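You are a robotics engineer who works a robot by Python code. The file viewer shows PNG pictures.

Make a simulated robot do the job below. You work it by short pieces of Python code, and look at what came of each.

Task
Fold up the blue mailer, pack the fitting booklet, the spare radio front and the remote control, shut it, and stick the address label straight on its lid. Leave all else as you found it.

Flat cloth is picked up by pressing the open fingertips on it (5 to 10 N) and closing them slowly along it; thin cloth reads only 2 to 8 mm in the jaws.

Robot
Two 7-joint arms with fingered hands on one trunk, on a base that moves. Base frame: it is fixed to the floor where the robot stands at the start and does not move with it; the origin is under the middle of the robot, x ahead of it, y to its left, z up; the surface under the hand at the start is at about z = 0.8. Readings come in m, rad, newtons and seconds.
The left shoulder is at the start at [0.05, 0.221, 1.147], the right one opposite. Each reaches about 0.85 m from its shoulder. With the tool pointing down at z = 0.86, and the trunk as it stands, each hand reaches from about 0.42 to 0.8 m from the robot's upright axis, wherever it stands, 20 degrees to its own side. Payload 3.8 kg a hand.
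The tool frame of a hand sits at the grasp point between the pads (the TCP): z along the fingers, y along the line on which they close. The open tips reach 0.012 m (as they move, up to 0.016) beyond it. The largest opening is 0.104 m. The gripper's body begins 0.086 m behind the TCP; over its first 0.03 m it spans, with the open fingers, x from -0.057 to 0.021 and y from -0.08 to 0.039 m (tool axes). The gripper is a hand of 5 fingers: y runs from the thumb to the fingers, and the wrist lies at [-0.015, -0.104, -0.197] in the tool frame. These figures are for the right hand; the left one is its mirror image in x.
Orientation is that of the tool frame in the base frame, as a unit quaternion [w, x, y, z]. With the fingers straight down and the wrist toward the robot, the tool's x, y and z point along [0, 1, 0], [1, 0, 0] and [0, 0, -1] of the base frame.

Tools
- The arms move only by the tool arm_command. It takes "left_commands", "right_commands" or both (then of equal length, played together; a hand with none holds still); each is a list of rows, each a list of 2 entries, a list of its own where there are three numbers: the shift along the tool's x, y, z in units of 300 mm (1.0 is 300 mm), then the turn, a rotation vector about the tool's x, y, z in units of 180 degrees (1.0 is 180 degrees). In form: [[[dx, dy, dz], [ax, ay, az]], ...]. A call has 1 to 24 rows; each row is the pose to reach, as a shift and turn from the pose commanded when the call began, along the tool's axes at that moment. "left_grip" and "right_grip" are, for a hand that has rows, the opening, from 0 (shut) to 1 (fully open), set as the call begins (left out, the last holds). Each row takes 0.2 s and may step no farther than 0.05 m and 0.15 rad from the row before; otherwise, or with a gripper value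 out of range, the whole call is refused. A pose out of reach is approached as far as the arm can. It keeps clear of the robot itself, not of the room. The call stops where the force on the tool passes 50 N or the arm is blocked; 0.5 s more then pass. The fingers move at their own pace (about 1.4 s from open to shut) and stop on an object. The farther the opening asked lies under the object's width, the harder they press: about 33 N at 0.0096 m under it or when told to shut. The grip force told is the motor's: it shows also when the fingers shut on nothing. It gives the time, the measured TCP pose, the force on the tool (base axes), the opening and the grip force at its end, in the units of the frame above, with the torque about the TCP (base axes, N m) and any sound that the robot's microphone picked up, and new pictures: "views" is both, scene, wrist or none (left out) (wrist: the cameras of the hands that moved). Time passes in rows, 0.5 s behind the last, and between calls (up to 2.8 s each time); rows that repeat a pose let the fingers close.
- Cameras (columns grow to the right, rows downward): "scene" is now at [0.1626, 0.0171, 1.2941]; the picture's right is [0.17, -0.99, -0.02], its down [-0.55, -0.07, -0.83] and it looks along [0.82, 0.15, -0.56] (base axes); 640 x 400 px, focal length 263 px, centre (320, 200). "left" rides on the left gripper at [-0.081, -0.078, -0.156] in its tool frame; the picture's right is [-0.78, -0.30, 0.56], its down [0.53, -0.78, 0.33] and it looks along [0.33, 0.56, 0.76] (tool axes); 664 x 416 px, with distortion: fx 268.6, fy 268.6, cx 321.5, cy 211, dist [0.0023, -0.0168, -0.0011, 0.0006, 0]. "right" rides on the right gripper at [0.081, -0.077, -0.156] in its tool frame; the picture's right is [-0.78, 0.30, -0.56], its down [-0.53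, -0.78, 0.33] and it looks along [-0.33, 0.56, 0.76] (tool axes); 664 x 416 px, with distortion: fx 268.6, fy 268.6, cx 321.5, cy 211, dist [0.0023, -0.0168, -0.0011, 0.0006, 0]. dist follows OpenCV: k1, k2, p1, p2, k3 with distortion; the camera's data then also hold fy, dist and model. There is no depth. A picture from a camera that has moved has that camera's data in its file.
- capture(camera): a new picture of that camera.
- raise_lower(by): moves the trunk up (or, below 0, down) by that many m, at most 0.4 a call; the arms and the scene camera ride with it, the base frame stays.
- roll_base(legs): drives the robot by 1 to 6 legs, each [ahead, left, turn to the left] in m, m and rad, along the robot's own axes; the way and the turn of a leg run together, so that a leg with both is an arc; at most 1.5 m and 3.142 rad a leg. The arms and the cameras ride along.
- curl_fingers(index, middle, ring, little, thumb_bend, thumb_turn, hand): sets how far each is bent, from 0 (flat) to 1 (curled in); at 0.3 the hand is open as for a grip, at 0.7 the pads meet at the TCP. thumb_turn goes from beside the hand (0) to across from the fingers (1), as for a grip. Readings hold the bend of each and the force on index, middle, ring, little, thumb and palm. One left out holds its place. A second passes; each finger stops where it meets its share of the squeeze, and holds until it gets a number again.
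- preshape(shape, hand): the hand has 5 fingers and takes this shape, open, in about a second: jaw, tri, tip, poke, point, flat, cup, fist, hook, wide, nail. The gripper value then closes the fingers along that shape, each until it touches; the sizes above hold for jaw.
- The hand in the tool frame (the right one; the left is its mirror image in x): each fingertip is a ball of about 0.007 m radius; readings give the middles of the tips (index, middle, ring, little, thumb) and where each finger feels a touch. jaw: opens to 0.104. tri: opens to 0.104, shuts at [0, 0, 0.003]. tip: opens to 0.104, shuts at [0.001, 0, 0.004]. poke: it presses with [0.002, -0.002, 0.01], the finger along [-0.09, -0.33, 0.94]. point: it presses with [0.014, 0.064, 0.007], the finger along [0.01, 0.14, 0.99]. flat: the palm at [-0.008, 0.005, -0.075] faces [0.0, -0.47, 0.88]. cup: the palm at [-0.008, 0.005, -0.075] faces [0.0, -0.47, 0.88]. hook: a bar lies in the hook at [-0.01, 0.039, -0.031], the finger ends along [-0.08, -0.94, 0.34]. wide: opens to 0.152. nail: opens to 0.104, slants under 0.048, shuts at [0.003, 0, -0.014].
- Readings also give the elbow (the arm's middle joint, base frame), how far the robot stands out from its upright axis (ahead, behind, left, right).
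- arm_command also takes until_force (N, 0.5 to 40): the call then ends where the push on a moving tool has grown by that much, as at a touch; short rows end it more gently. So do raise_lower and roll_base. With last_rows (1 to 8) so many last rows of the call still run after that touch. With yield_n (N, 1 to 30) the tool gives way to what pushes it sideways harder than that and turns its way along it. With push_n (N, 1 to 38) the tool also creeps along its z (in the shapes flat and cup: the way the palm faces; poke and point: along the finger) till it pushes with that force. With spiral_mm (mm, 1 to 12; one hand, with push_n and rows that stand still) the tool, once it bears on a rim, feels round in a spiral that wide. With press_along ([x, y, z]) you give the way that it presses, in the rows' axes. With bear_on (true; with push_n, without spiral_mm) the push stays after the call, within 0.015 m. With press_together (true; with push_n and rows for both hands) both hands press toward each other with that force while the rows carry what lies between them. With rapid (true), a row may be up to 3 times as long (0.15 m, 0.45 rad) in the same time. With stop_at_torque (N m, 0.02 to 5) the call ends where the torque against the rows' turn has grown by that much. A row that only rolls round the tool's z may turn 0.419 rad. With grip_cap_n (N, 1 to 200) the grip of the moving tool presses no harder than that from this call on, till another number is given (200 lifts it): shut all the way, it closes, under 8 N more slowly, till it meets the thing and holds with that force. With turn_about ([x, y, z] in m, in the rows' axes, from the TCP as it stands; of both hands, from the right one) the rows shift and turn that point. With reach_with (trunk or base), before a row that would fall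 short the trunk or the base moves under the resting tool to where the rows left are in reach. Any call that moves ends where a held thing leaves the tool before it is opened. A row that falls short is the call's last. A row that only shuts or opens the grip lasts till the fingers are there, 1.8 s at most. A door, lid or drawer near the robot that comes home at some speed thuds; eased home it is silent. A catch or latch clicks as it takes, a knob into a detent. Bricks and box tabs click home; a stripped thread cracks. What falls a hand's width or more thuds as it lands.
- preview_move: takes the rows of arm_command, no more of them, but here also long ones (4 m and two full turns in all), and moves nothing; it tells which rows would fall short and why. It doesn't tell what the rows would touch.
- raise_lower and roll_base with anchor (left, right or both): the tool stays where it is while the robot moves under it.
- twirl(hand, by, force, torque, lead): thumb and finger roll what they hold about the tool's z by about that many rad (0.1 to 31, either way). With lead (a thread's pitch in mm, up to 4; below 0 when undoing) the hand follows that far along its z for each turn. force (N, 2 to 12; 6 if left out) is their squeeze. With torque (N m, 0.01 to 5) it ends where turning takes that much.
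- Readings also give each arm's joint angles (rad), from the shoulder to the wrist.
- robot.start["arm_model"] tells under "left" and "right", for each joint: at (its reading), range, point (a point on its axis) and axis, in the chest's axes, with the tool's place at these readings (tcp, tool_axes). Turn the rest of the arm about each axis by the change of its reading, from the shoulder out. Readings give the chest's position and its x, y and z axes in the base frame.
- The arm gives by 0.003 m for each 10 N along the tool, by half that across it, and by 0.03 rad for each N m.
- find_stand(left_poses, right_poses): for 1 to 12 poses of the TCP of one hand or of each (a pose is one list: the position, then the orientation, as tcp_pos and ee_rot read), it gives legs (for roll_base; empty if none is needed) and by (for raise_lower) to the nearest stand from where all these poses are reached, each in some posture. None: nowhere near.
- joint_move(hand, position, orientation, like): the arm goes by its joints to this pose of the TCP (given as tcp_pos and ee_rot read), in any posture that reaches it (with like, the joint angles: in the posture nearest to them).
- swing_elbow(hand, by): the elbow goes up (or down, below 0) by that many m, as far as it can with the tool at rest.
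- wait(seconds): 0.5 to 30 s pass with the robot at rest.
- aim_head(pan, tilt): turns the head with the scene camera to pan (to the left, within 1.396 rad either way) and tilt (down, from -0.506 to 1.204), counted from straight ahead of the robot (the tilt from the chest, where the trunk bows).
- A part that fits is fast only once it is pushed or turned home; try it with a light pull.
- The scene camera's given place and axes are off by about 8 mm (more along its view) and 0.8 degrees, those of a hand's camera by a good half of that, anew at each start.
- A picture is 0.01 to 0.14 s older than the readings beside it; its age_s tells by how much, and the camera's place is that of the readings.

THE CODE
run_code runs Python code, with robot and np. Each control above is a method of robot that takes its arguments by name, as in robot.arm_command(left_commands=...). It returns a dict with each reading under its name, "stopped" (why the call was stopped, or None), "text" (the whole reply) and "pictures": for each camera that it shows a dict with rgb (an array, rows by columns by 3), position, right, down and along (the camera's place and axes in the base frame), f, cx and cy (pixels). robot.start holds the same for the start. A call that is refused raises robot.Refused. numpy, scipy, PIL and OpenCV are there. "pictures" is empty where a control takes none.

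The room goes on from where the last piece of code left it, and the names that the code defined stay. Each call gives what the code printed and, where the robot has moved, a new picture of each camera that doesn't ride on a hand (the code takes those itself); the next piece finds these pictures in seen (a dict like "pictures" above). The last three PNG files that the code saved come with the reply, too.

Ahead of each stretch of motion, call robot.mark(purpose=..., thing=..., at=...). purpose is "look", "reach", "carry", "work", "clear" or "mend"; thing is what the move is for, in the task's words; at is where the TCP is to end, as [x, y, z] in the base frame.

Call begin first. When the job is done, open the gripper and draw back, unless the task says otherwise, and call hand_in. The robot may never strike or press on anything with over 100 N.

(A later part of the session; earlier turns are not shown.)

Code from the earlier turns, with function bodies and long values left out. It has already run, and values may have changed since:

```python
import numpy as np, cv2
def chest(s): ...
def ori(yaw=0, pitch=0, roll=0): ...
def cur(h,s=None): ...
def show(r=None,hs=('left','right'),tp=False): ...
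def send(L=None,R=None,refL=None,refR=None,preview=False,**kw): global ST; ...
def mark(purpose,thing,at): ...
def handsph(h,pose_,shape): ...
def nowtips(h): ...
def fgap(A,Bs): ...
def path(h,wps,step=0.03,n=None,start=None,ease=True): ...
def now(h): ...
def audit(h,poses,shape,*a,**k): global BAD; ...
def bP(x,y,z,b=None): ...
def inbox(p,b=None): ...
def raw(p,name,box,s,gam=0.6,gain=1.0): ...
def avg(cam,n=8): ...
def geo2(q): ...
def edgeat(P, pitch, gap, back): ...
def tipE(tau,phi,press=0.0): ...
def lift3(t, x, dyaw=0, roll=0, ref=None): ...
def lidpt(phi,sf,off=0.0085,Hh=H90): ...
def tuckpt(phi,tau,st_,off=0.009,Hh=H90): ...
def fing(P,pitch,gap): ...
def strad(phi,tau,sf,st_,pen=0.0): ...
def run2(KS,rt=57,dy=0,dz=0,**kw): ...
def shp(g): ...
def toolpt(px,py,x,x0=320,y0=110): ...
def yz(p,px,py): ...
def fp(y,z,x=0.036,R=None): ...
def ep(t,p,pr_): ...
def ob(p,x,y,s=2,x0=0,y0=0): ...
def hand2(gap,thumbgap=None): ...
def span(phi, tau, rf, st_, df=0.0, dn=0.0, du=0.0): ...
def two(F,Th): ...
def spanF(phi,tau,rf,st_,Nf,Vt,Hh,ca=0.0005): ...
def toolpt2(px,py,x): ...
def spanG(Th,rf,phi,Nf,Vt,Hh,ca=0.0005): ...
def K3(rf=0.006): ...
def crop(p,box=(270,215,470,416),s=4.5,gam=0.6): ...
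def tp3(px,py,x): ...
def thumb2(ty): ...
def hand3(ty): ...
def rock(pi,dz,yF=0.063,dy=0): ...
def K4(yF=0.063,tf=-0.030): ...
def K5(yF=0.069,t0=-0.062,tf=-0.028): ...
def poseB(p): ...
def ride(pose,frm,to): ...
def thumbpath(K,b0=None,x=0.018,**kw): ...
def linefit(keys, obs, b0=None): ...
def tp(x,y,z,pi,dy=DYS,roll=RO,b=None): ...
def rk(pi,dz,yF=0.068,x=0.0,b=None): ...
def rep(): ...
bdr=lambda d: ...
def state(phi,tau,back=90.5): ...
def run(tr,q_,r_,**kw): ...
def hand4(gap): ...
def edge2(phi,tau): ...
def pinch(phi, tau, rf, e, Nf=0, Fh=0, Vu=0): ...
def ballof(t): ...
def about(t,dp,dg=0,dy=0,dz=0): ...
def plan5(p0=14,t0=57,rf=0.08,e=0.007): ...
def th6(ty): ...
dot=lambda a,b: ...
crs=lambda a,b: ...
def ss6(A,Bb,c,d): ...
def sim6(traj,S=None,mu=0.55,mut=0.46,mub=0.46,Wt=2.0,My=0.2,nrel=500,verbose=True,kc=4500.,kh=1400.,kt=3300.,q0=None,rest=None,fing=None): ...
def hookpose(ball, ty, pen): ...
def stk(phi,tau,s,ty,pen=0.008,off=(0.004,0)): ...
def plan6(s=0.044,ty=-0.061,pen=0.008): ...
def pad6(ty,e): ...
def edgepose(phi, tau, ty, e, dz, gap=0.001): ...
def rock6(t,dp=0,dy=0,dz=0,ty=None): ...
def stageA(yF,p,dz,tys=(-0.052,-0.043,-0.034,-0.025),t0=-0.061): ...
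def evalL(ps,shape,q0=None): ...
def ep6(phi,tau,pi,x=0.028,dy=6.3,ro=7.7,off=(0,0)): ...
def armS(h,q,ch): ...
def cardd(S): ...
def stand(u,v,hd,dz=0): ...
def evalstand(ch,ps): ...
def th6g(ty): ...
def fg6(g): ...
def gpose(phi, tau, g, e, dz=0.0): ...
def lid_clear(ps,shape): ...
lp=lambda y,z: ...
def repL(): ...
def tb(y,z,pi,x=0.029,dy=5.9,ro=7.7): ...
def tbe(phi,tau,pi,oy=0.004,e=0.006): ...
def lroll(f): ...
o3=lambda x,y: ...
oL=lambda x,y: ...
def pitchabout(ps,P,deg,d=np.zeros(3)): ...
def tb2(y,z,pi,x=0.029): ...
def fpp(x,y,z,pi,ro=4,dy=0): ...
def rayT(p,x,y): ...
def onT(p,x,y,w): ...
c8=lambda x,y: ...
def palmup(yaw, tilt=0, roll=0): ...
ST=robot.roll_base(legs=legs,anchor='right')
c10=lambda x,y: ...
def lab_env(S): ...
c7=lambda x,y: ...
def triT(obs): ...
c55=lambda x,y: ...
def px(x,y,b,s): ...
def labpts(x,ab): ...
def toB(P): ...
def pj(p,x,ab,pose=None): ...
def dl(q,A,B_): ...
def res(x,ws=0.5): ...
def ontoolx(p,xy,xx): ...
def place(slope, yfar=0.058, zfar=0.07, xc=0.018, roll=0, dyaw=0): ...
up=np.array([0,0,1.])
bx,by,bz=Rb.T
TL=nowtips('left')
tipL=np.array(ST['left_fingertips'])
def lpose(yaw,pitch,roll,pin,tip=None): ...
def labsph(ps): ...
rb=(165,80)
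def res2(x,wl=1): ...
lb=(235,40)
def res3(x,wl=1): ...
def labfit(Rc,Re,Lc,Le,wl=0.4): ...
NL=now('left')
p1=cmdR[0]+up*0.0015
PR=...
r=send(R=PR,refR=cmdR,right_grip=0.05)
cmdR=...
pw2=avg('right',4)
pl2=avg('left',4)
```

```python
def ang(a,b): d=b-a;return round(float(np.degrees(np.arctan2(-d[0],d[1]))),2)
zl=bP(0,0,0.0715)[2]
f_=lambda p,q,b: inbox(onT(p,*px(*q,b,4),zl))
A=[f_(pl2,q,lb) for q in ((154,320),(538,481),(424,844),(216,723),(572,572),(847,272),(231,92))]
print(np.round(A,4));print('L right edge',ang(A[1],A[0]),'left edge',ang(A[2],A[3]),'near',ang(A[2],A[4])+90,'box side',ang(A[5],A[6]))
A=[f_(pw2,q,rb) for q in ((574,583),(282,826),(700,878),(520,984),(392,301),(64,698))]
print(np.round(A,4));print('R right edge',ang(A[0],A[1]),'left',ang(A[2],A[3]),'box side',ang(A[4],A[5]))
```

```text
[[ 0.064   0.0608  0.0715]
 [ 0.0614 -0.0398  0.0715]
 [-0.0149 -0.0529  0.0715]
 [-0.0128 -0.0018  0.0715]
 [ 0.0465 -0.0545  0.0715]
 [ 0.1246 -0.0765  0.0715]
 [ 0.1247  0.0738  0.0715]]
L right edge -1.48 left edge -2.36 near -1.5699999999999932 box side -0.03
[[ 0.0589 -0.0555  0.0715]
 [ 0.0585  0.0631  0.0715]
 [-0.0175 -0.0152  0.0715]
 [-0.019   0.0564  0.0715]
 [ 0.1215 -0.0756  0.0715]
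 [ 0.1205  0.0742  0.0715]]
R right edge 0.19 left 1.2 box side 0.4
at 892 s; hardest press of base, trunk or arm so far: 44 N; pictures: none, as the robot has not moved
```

```python
ch=chest(ST)
outR=(np.array([0.36,-0.01,0.19]),palmup(112,20,-6))
PR=path('right',[(cmdR[0]+[0.04,-0.004,0.022],cmdR[1]),outR],step=0.035,start=cmdR)
SR,_=audit('right',PR,nowtips('right')+np.array([[0,0.03,0]]*4+[[0,-0.03,0]]),other=now('left'));print(len(PR))
qL=np.array(ST['left_joint angles'])
for (x_,y_),(ya,pi,ro) in [((0.045,0.040),(84,-18,-14)),((0.026,0.0),(86,-22,-8)),((0.026,0.0),(95,-25,-8)),((0.04,-0.04),(90,-28,-12)),((0.04,-0.04),(100,-30,-12)),((0.02,-0.04),(105,-30,0)),((0.0,-0.04),(90,-28,-5))]:
    c_=lpose(ya,pi,ro,bP(x_,y_,0.0765));print((x_,y_),[inbox(c_[0]+c_[1]@t).round(3).tolist() for t in tipL[[0,2,3]]],end=' ');audit('left',path('left',[c_],n=5),TL,other=SR,skip=('f1tip','f2tip','f0tip','f3tip'))
```

```text
right err 0.000 {'front': (0.005, 'f1tip', 0), 'lid': (0.011, 'f0tip', 0), 'tuck': (0.011, 'f0tip', 0), 'card': (0.014, 'wrist', 0), 'other': (0.031, 'thumbtip', 'thumb', 0)} min|j6| 0.98 limit j2 0.49 q [ 1.43  0.69 -1.58  1.71  0.93 -1.09 -2.36]
7
(0.045, 0.04) [[0.06, 0.02, 0.088], [0.021, 0.044, 0.077], [-0.009, 0.041, 0.091]] left err 0.000 {'card': (0.021, 'fore', 0)} min|j6| 1.06 limit j4 0.47 q [ 1.33  0.19 -1.31  0.5   1.43 -1.06  0.18]
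(0.026, 0.0) [[0.042, -0.02, 0.087], [0.002, 0.004, 0.08], [-0.026, 0.001, 0.097]] left err 0.000 {'card': (0.022, 'fore', 0)} min|j6| 1.07 limit j4 0.61 q [ 1.33  0.37 -1.4   0.91  1.32 -1.17  0.46]
(0.026, 0.0) [[0.045, -0.017, 0.087], [0.002, 0.0, 0.081], [-0.025, -0.006, 0.098]] left err 0.000 {'card': (0.023, 'fore', 0)} min|j6| 1.07 limit j4 0.60 q [ 1.36  0.29 -1.41  0.83  1.31 -1.22  0.62]
(0.04, -0.04) [[0.058, -0.057, 0.089], [0.016, -0.038, 0.08], [-0.012, -0.042, 0.097]] left err 0.000 {'card': (0.022, 'fore', 0)} min|j6| 1.08 limit j4 0.63 q [ 1.33  0.35 -1.38  0.97  1.36 -1.26  0.64]
(0.04, -0.04) [[0.061, -0.053, 0.089], [0.016, -0.042, 0.08], [-0.011, -0.05, 0.098]] left err 0.000 {'card': (0.023, 'fore', 0)} min|j6| 1.08 limit j4 0.63 q [ 1.35  0.3  -1.39  0.93  1.34 -1.28  0.83]
(0.02, -0.04) [[0.042, -0.054, 0.085], [-0.003, -0.042, 0.084], [-0.026, -0.05, 0.106]] left err 0.000 {'card': (0.024, 'fore', 0)} min|j6| 1.08 limit j6 0.62 q [ 1.39  0.24 -1.46  0.9   1.27 -1.39  0.86]
(0.0, -0.04) [[0.018, -0.059, 0.087], [-0.023, -0.037, 0.082], [-0.05, -0.04, 0.102]] left err 0.000 {'card': (0.023, 'fore', 0)} min|j6| 1.08 limit j4 0.67 q [ 1.34  0.45 -1.42  1.11  1.31 -1.31  0.63]
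at 892 s; hardest press of base, trunk or arm so far: 44 N; pictures: none, as the robot has not moved
```

```python
mark('clear','address label',outR[0])
r=send(R=PR,refR=cmdR);show();assert not r['stopped'];cmdR=PR[-1];repL()
c_=cur('left');mark('work','address label',c_[0])
r=send(L=[c_]*5,push_n=8,press_along=(c_[1].T@(-up)).tolist());show();repL();print([l for l in r['text'].split('\n') if 'sound' in l.lower()])
NL=now('left');print(cardd(NL),ST['left_joint angles'])
pw2=avg('right',4);pl2=avg('left',4)
raw(pw2,'a.png',(0,0,664,416),2,0.8);raw(pl2,'b.png',(235,40,505,345),4,0.8)
```

```text
t 894.8 stopped: None []
  left [0.1157 0.0132 0.0923] [ 82.1 -16.1 -14.4] F [-0.2 -0.9  1.9] gap 0.0381 ff [0.1, 1.9, 0.7, 0.1, 0.1, 0.1] elb [-0.   -0.34  0.36] [('left_touch', [None, [0.012, 0.1088, -0.0147], [0.0338, 0.0991, -0.0195], None, None])]
  right [ 0.3607 -0.0097  0.1901] [-65.9 -69.5   5.9] F [-0.  -0.1  0. ] gap 0.0069 ff [0.0, 0.0, 0.1, 0.0, 0.0, 0.0] elb [ 0.67 -0.33  0.39] []
  L tips [[0.0392, 0.0206, 0.09], [0.0284, 0.0423, 0.078], [0.038, -0.0136, 0.1301]] F [-0.5 -0.7  1.9] touch [[0.0282, 0.0429, 0.0723], [0.0047, 0.0491, 0.074]]
t 896.2 stopped: None []
  left [0.1141 0.0136 0.0891] [ 81.8 -15.4 -14.2] F [-1.4 -3.4  7.4] gap 0.0381 ff [0.1, 4.8, 2.3, 0.1, 0.1, 0.0] elb [ 0.   -0.34  0.36] [('left_mean force', [-1.63, -1.68, 5.49]), ('left_touch', [None, [0.0111, 0.1083, -0.0166], [0.0326, 0.0988, -0.0187], None, None])]
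  right [ 0.3609 -0.009   0.1879] [-65.8 -69.7   5.8] F [-0.1 -1.  -0.3] gap 0.0069 ff [0.1, 0.0, 0.0, 0.0, 0.0, 0.0] elb [ 0.67 -0.33  0.39] [('right_mean force', [0.04, 0.13, 0.13])]
  L tips [[0.0382, 0.0216, 0.0879], [0.0275, 0.0434, 0.0761], [0.0368, -0.0132, 0.1276]] F [-2.7 -2.4  7.4] touch [[0.0276, 0.0438, 0.0726], [0.0047, 0.0491, 0.0717]]
[]
(0.016, 'fore') [1.29, 0.3, -1.267, 0.6, 1.464, -1.03, 0.033]
at 896 s; hardest press of base, trunk or arm so far: 44 N; pictures: scene, a.png, b.png
```

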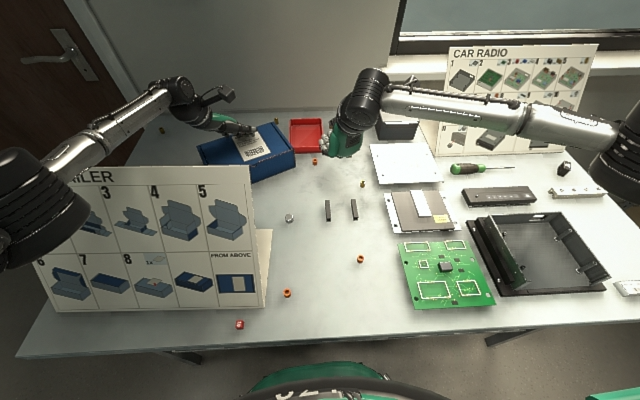

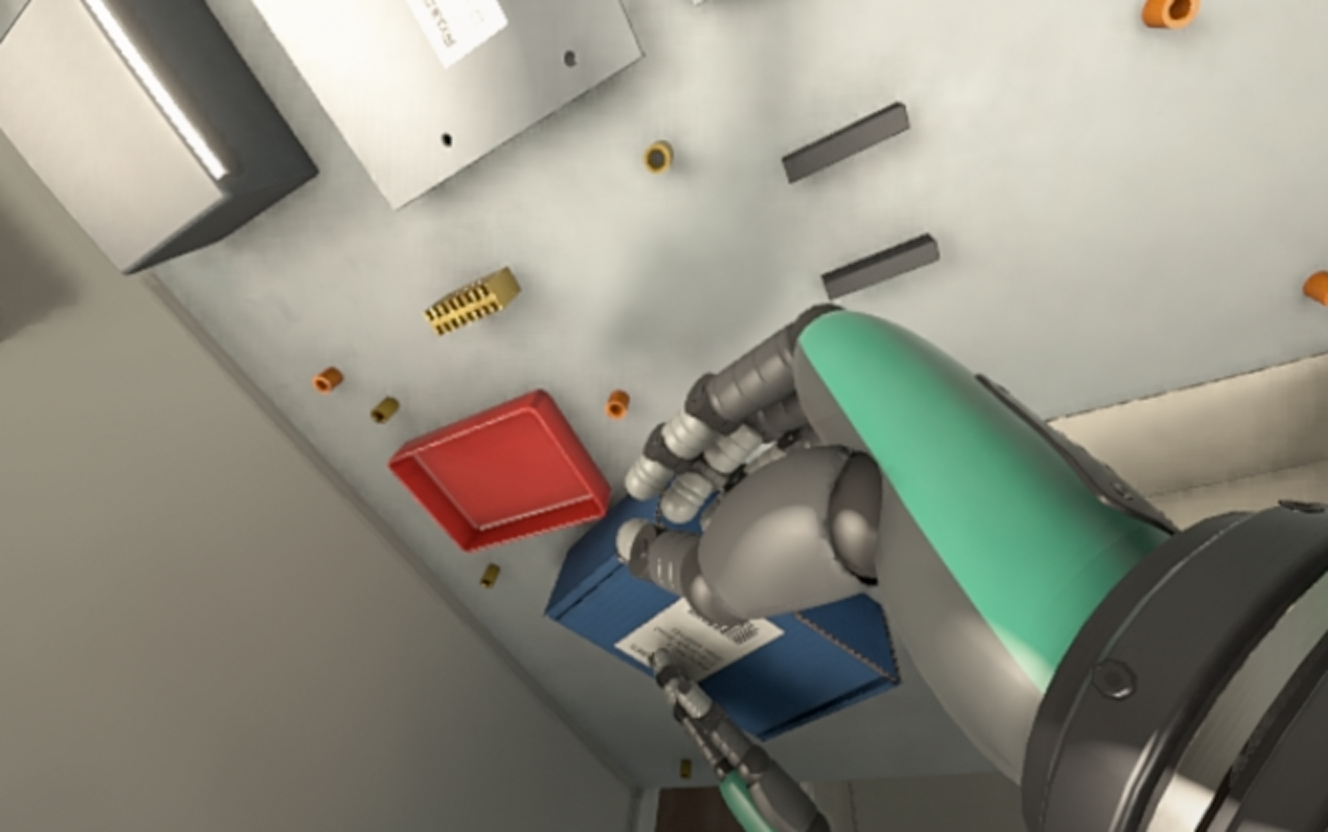

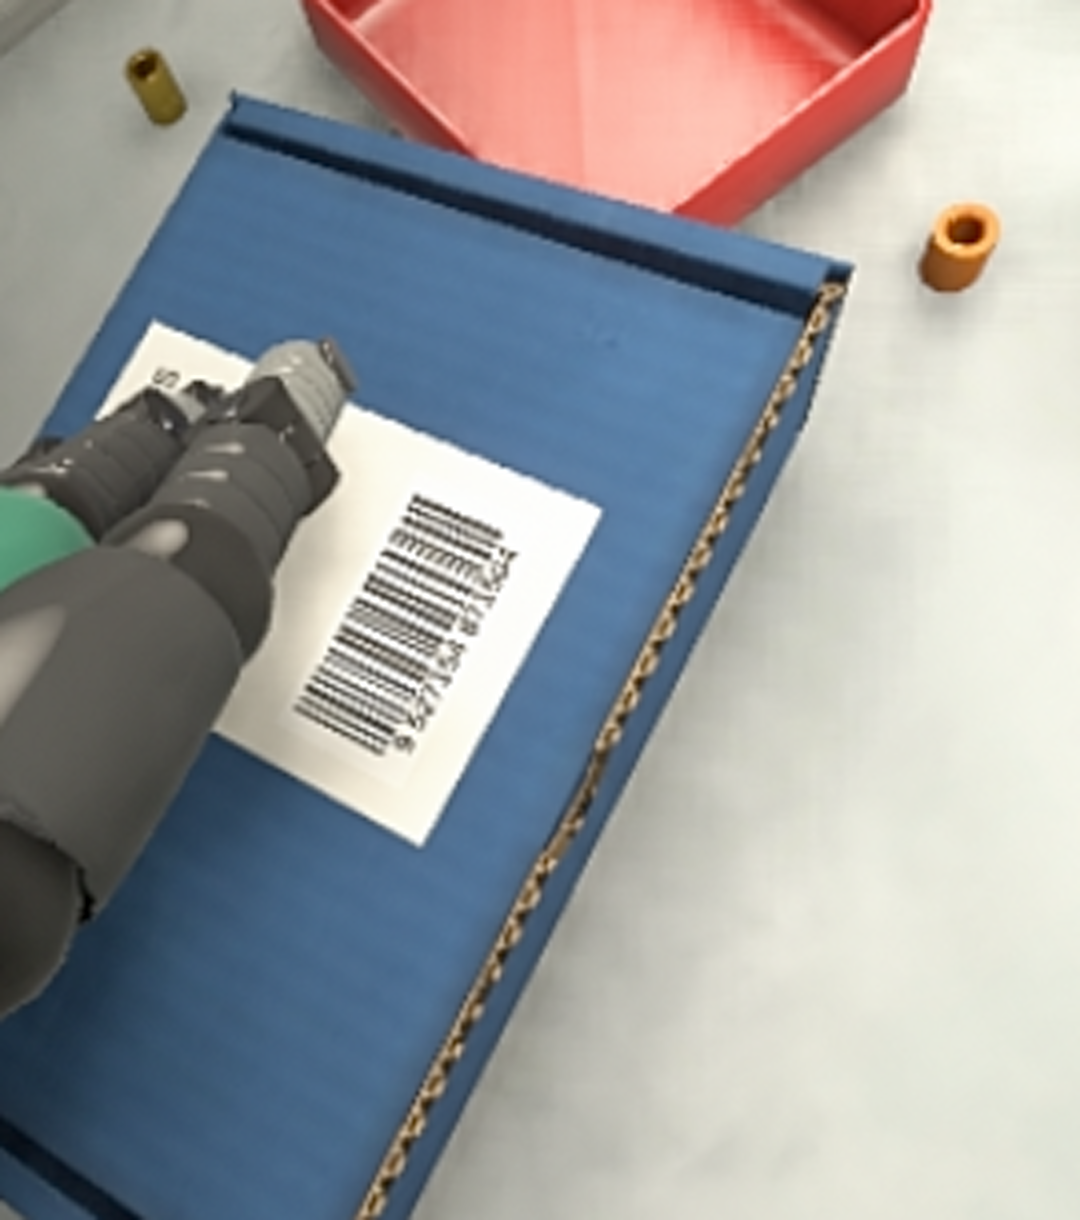

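```python
def dab(x_,y_,ya,pi,z_=0.0775):
    ro=min(np.arange(-30,5,0.5),key=lambda ro:abs((lpose(ya,pi,ro,np.zeros(3))[1]@(tipL[2]-tipL[1]))[2]-0.001))
    c_=lpose(ya,pi,ro,bP(x_,y_,z_));print(ro,[inbox(c_[0]+c_[1]@t).round(3).tolist() for t in tipL[:4]]);return c_
d1=dab(0.034,0.004,88,-22);c_=cur('left')
PL=path('left',[(c_[0]+up*0.006-by*0.002,c_[1]),((c_[0]+d1[0])/2+up*0.011,d1[1]),(d1[0]+up*0.0015,d1[1])],n=5)
audit('left',PL+[(d1[0]-up*0.005,d1[1])],TL,other=now('right'),skip=('f1tip','f2tip','f0tip','f3tip'));assert not BAD
print([round(min(inbox(p+R_@t)[2] for t in tipL[:4]),4) for p,R_ in PL])
mark('work','address label',d1[0])
r=send(L=PL);assert not r['stopped'];repL()
r=send(L=[PL[-1]]*9,refL=PL[-1],push_n=10,press_along=(d1[1].T@(-up)).tolist());show(hs=('left',));repL();print([l for l in r['text'].split('\n') if 'sound' in l.lower()])
NL=now('left');print(cardd(NL),ST['left_joint angles'])
pw2=avg('right',4);pl2=avg('left',4)
raw(pw2,'a.png',(260,270,460,380),6,0.8);raw(pl2,'b.png',(195,40,505,345),4,0.8)
```

```text
-16.0 [[0.05, -0.014, 0.091], [0.034, 0.004, 0.078], [0.01, 0.006, 0.078], [-0.02, 0.001, 0.092]]
left err 0.000 {'card': (0.022, 'fore', 0)} min|j6| 1.05 limit j4 0.63 q [ 1.3   0.35 -1.34  0.84  1.38 -1.12  0.47]
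[np.float64(0.0835), np.float64(0.0849), np.float64(0.0831), np.float64(0.0807), np.float64(0.079)]
  L tips [[0.0501, -0.0146, 0.0885], [0.0342, 0.0051, 0.0761], [0.057, -0.0435, 0.132]] F [-0.3  0.5  2. ] touch [[0.0343, 0.0055, 0.0711], [0.01, 0.0063, 0.0711]]
t 899.8 stopped: None []
  left [ 0.1582 -0.0155  0.0994] [ 94.1 -22.1 -14.7] F [-1.3 -2.5  9.6] gap 0.0381 ff [0.1, 8.4, 2.5, 0.0, 0.0, 0.1] elb [-0.02 -0.35  0.36] [('left_mean force', [-2.43, -1.4, 7.9]), ('left_touch', [None, [0.0121, 0.1099, -0.0184], [0.0334, 0.1008, -0.0201], None, None])]
  L tips [[0.0503, -0.0137, 0.0874], [0.0349, 0.0061, 0.0743], [0.0568, -0.0436, 0.1303]] F [-2.3 -1.7  9.6] touch [[0.0349, 0.007, 0.0713], [0.0118, 0.008, 0.0708]]
[]
(0.021, 'fore') [1.288, 0.358, -1.319, 0.864, 1.353, -1.117, 0.49]
at 900 s; hardest press of base, trunk or arm so far: 44 N; pictures: scene, a.png, b.png
```

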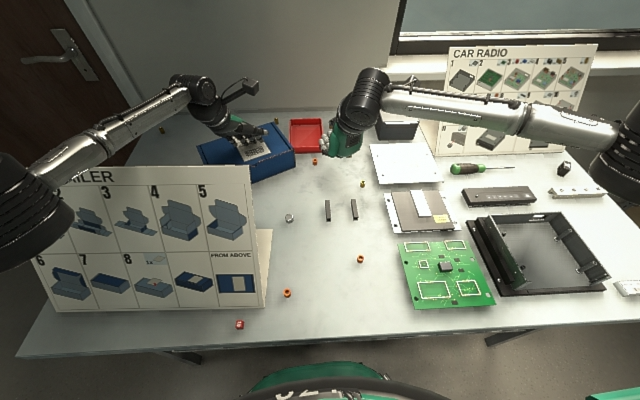

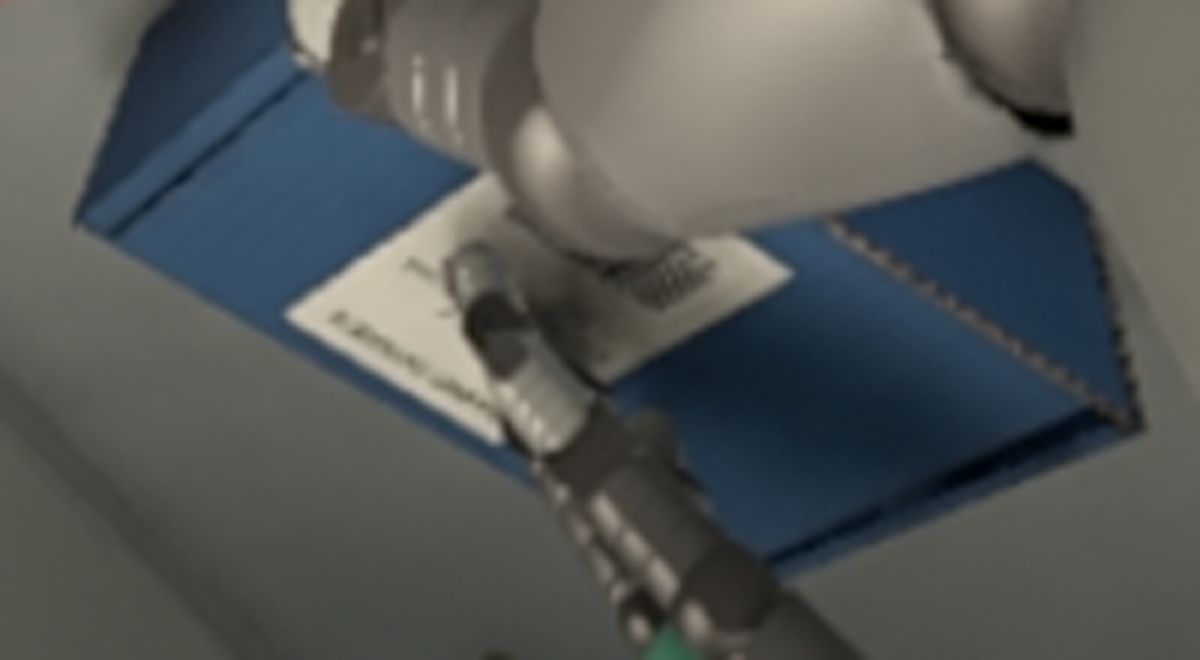

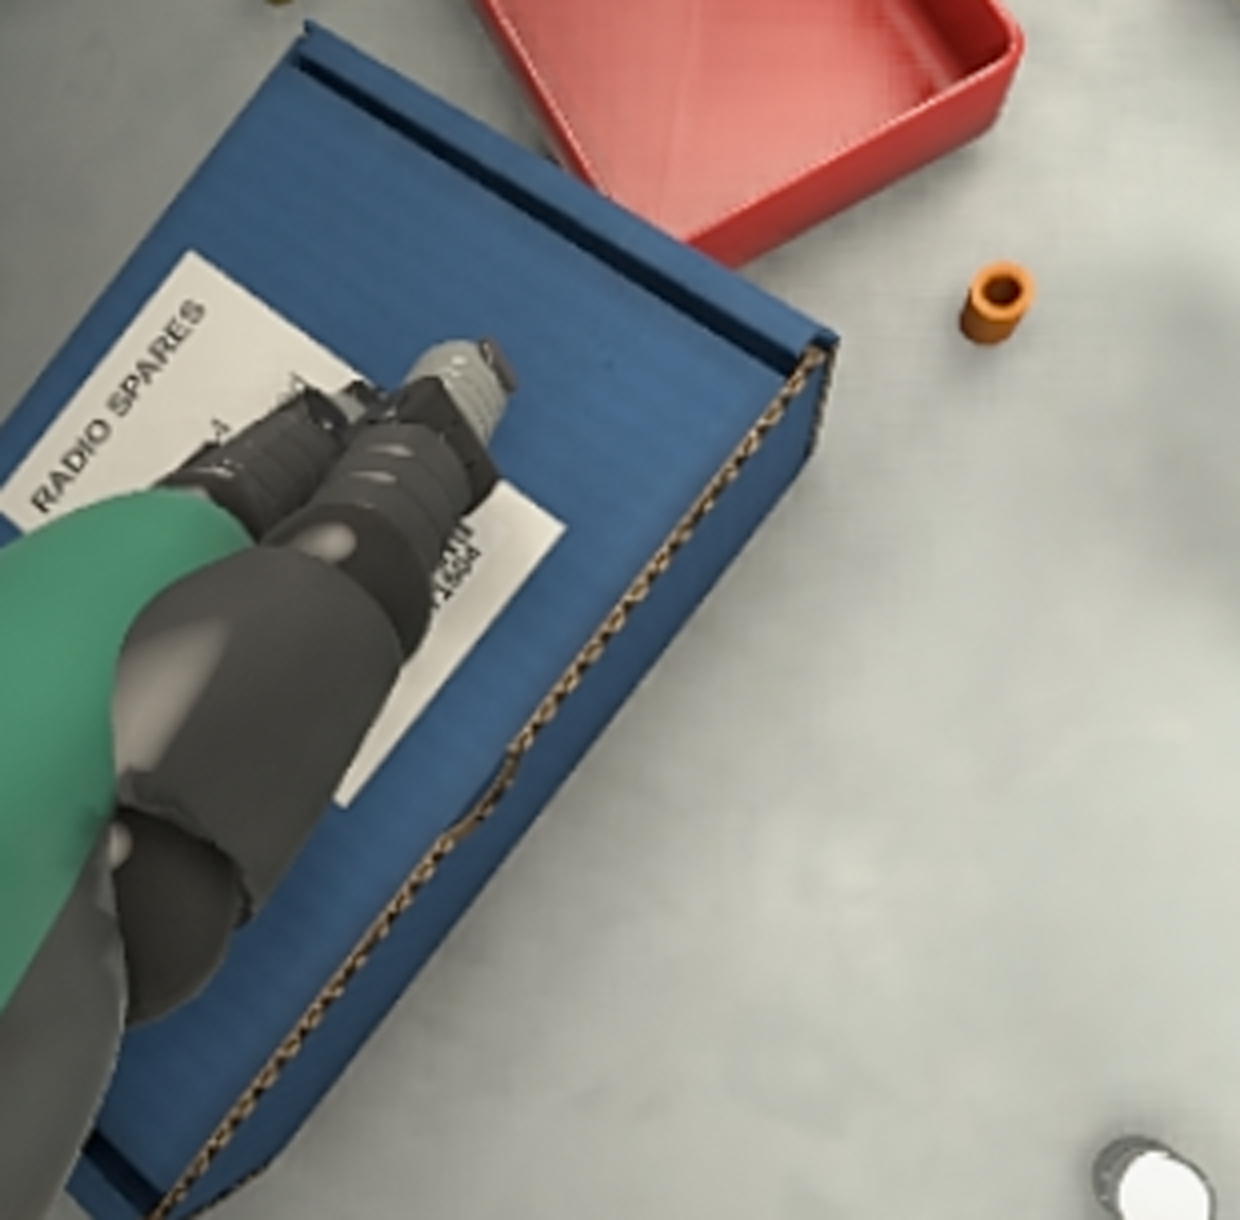

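```python
pA_=avg('right',8);c_=cur('left')
PL=[(c_[0]+up*z_-by*d,c_[1]) for z_,d in ((0.0035,0),(0.0035,0),(0.0035,0.001),(0.0035,0.004),(0.0035,0.008),(0.0035,0.011),(0.0035,0.012))]
mark('work','address label',PL[-1][0])
r=send(L=PL,push_n=2,press_along=(c_[1].T@(-up)).tolist());show(hs=('left',));repL();print([l for l in r['text'].split('\n') if 'sound' in l.lower()])
pB_=avg('right',8);pl2=avg('left',4)
raw(pA_,'a.png',(260,270,460,380),6,0.8);raw(pB_,'b.png',(260,270,460,380),6,0.8);raw(pl2,'c.png',(175,40,485,345),4,0.8)
```

```text
t 901.6 stopped: None []
  left [ 0.1643 -0.0255  0.1027] [ 94.3 -23.5 -14.6] F [-0.8  0.5  2.6] gap 0.0381 ff [0.0, 1.6, 0.4, 0.0, 0.0, 0.0] elb [-0.02 -0.35  0.35] [('left_touch', [None, [0.0118, 0.1098, -0.0164], [0.0343, 0.0994, -0.0189], None, None])]
  L tips [[0.0515, -0.0258, 0.0885], [0.0357, -0.0056, 0.0757], [0.0583, -0.0548, 0.132]] F [-0.5  0.8  2.6] touch [[0.0363, -0.0065, 0.0705], [0.0114, -0.0057, 0.071]]
[]
at 902 s; hardest press of base, trunk or arm so far: 44 N; pictures: scene, a.png, b.png, c.png
```

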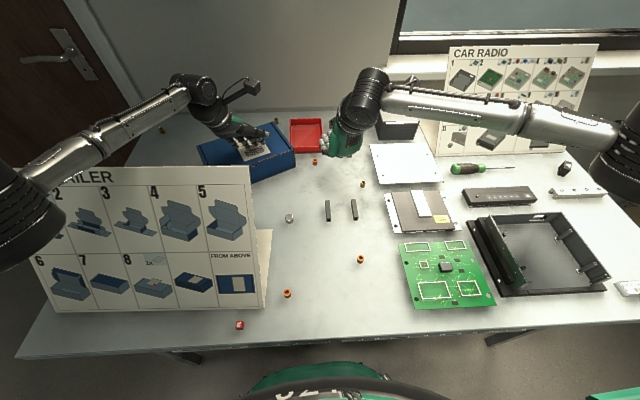

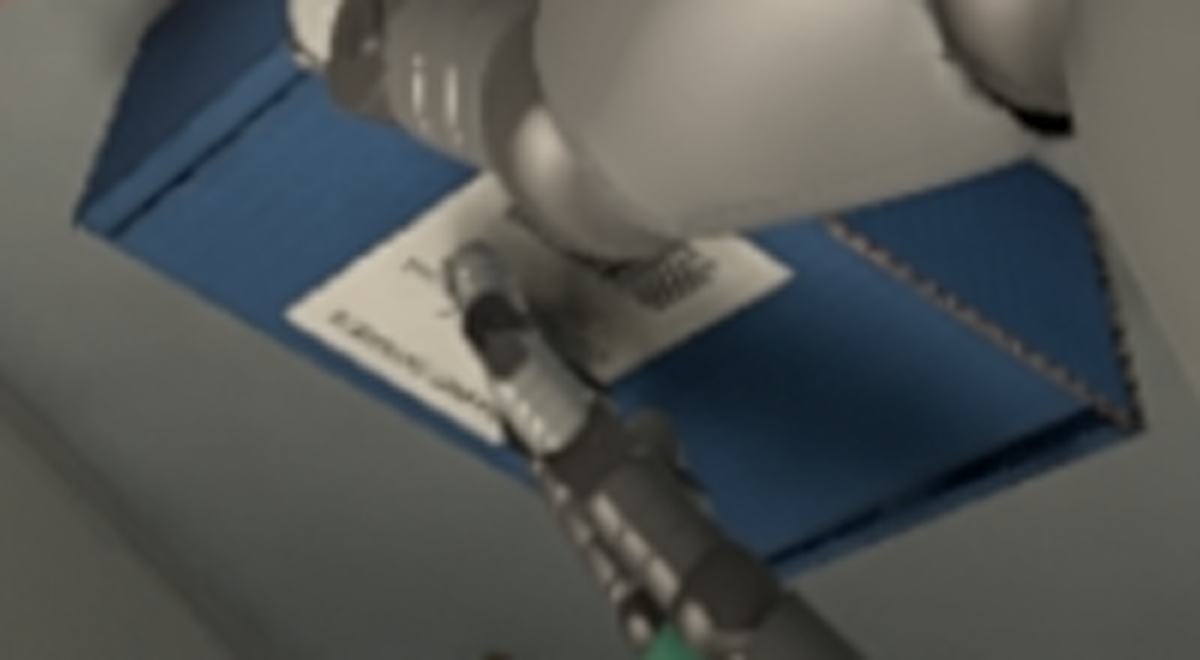

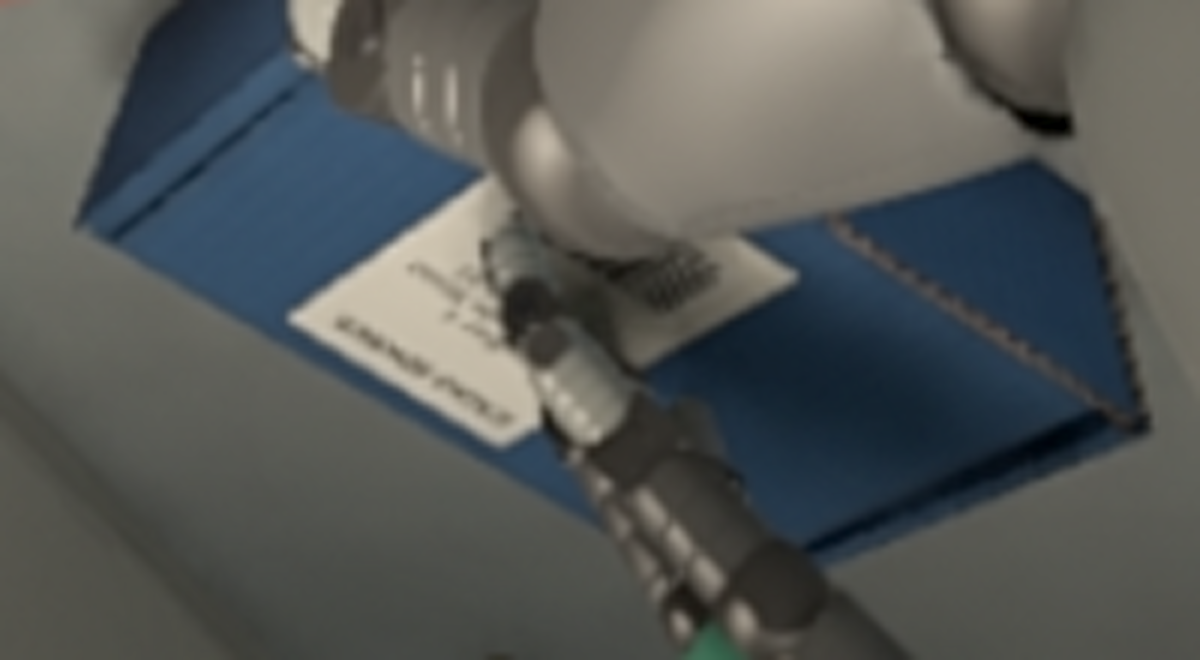

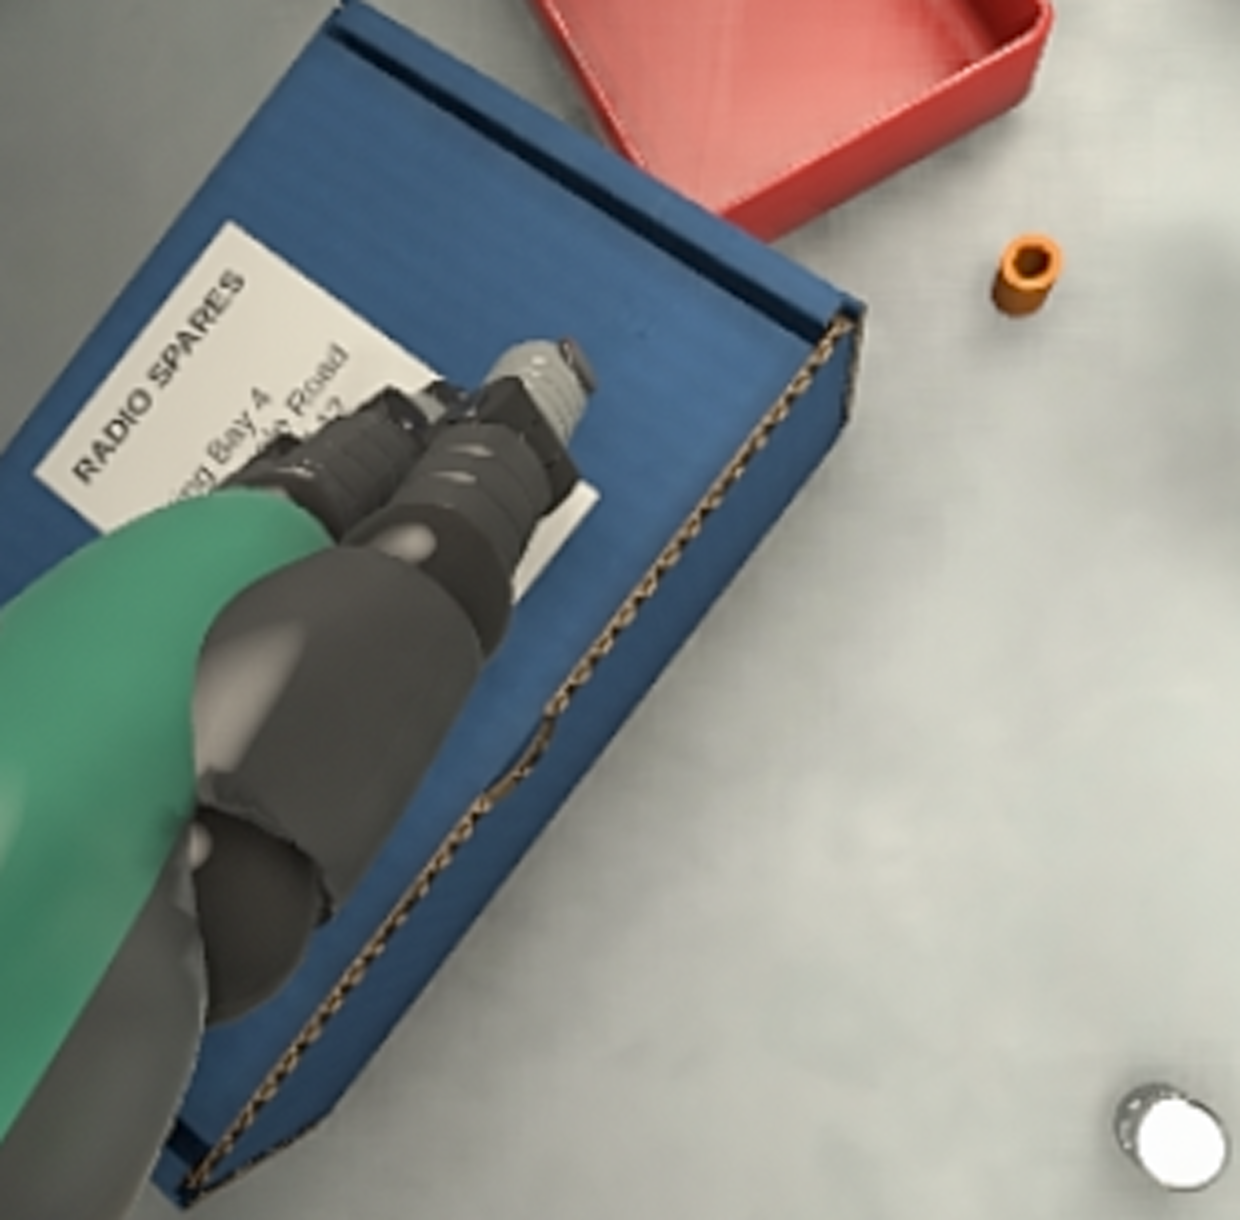

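```python
d2=dab(0.034,-0.042,94,-28,z_=0.0758);c_=cur('left')
PL=path('left',[d2],n=7)
audit('left',PL+[(d2[0]-up*0.005,d2[1])],TL,other=now('right'),skip=('f1tip','f2tip','f0tip','f3tip'));assert not BAD
print([[round(inbox(p+R_@t)[2],4) for t in tipL[1:3]] for p,R_ in PL])
mark('work','address label',d2[0])
r=send(L=PL,push_n=2,press_along=(c_[1].T@(-up)).tolist());assert not r['stopped'];repL();c_=cur('left')
r=send(L=[c_]*7,push_n=9,press_along=(c_[1].T@(-up)).tolist());show(hs=('left',));repL();print([l for l in r['text'].split('\n') if 'sound' in l.lower()])
NL=now('left');print(cardd(NL),ST['left_joint angles'])
pB_=avg('right',8);pl2=avg('left',4)
raw(pB_,'b.png',(260,270,460,380),6,0.8);raw(pl2,'c.png',(135,0,445,305),4,0.8)
```

```text
-18.5 [[0.053, -0.056, 0.091], [0.034, -0.042, 0.076], [0.01, -0.043, 0.077], [-0.019, -0.05, 0.091]]
left err 0.000 {'card': (0.021, 'fore', 7)} min|j6| 1.15 limit j2 0.79 q [ 1.27  0.41 -1.32  1.05  1.35 -1.21  0.76]
[[np.float64(0.0752), np.float64(0.0763)], [np.float64(0.0753), np.float64(0.0764)], [np.float64(0.0754), np.float64(0.0765)], [np.float64(0.0755), np.float64(0.0766)], [np.float64(0.0756), np.float64(0.0767)], [np.float64(0.0757), np.float64(0.0768)], [np.float64(0.0758), np.float64(0.0769)]]
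  L tips [[0.0525, -0.0576, 0.0891], [0.0358, -0.041, 0.0759], [0.0628, -0.0809, 0.1352]] F [-0.9  0.7  2.3] touch [[0.0349, -0.0377, 0.0698], [0.0112, -0.0427, 0.0695]]
t 905.2 stopped: None []
  left [ 0.1899 -0.0521  0.1104] [103.2 -28.4 -16.2] F [-1.6 -2.1  8.5] gap 0.0381 ff [0.0, 7.7, 0.9, 0.1, 0.0, 0.0] elb [-0.03 -0.36  0.35] [('left_mean force', [-1.21, -0.43, 6.58]), ('left_touch', [None, [0.014, 0.1153, -0.0199], [0.0338, 0.1007, -0.02], None, None])]
  L tips [[0.0515, -0.0562, 0.0889], [0.0348, -0.0395, 0.0759], [0.0618, -0.0802, 0.1347]] F [-2.4 -1.2  8.5] touch [[0.0334, -0.0339, 0.0692], [0.0101, -0.0417, 0.0704]]
[]
(0.022, 'fore') [1.264, 0.424, -1.311, 1.079, 1.332, -1.201, 0.782]
at 905 s; hardest press of base, trunk or arm so far: 44 N; pictures: scene, b.png, c.png
```

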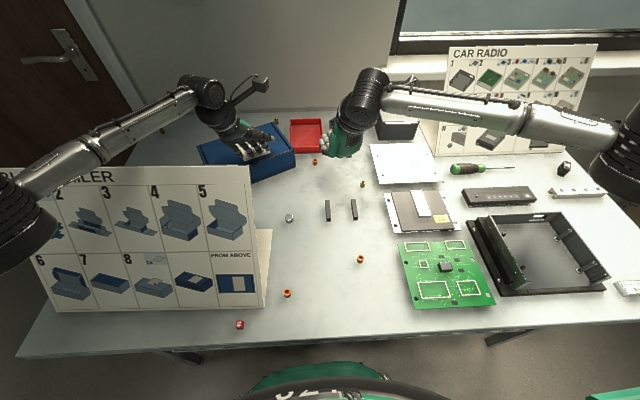

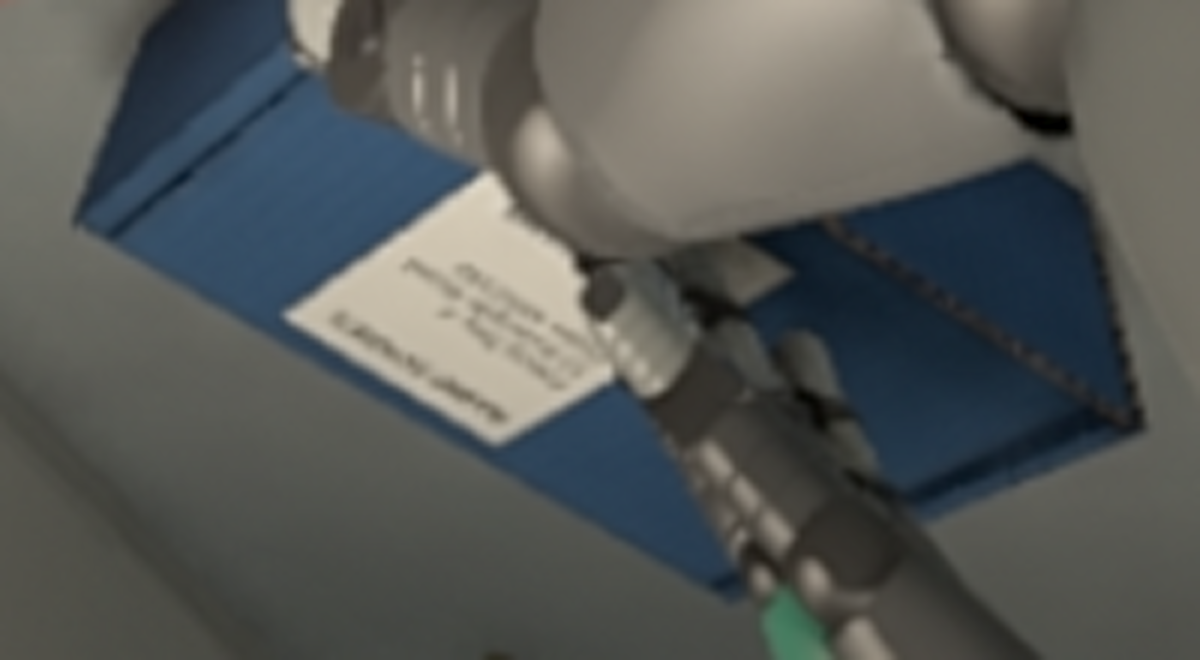

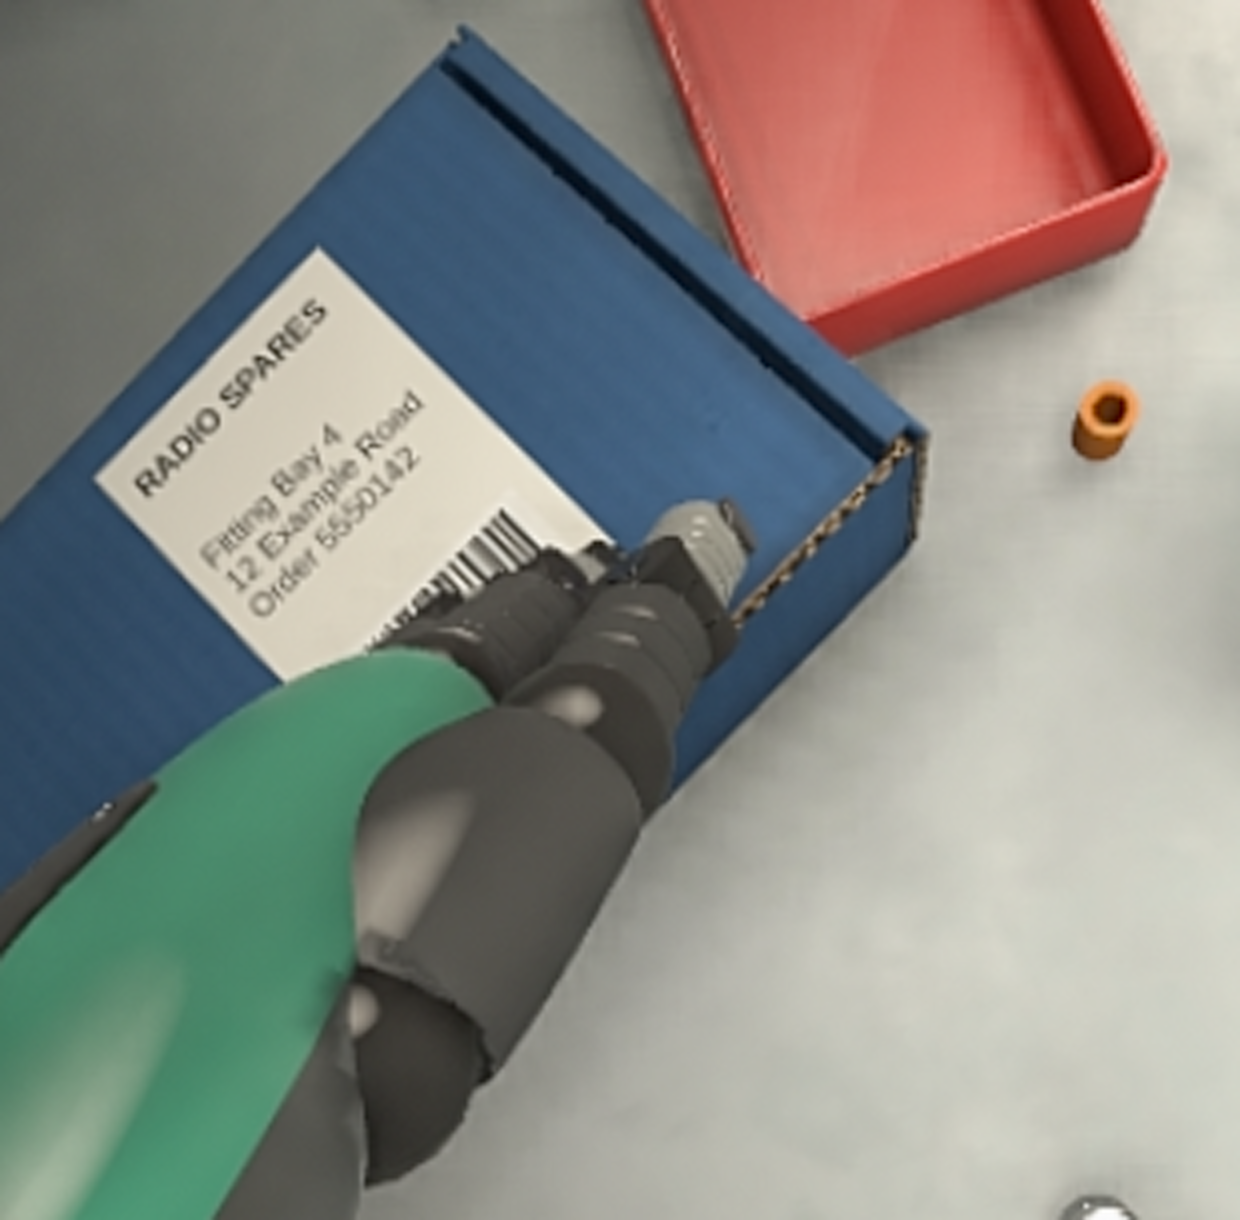

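```python
c_=cur('left');ch=chest(ST)
endL=(np.array([0.02,-0.05,0.29]),ori(88,-5,-6));endR=(np.array([0.50,-0.10,0.29]),palmup(105,20,-4))
PL=path('left',[(c_[0]+[-0.006,0,0.05],c_[1]),endL],step=0.035);PR=path('right',[endR],n=len(PL));print(len(PL))
SR,_=audit('right',PR,shp(0.15));b1=BAD;print(lab_env(SR))
SL,_=audit('left',PL,TL,other=now('right'),skip=('f1tip','f2tip','f0tip','f3tip'));assert not BAD and not b1
mark('clear','blue mailer',endL[0])
r=send(L=PL,R=PR,left_grip=1.0,right_grip=1.0);show();print([l for l in r['text'].split('\n') if 'sound' in l.lower()])
pl2=avg('left',6);ps6=avg('scene',8)
raw(pl2,'a.png',(0,0,664,416),2,0.8);raw(ps6,'b.png',(0,0,640,400),2,0.8);raw(ps6,'c.png',(180,100,340,200),8,0.8)
```

```text
9
right err 0.000 {} min|j6| 1.12 limit j4 0.31 q [ 1.53  1.25 -1.44  2.2   1.14 -1.24 -2.37]
{'disp': (0.322, 'f0tip'), 'rcard': (0.334, 'f0tip'), 'low': (0.194, 'f1tip')}
left err 0.000 {'card': (0.036, 'fore', 0)} min|j6| 1.24 limit j6 0.69 q [ 1.47  0.91 -1.21  1.51  1.29 -1.26  0.5 ]
t 908.1 stopped: None []
  left [ 0.0185 -0.0457  0.2838] [87.4 -6.3 -6.6] F [-0.9  0.  -0.3] gap 0.0 ff [0.0, 0.0, 0.0, 0.0, 0.0, 0.0] elb [-0.14 -0.43  0.42] []
  right [ 0.4995 -0.0994  0.2868] [-73.9 -70.    3.6] F [ 0.9 -0.   0.9] gap 0.1516 ff [0.0, 0.0, 0.1, 0.1, 0.0, 0.0] elb [ 0.78 -0.45  0.43] []
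[]
at 908 s; hardest press of base, trunk or arm so far: 44 N; pictures: scene, a.png, b.png, c.png
```

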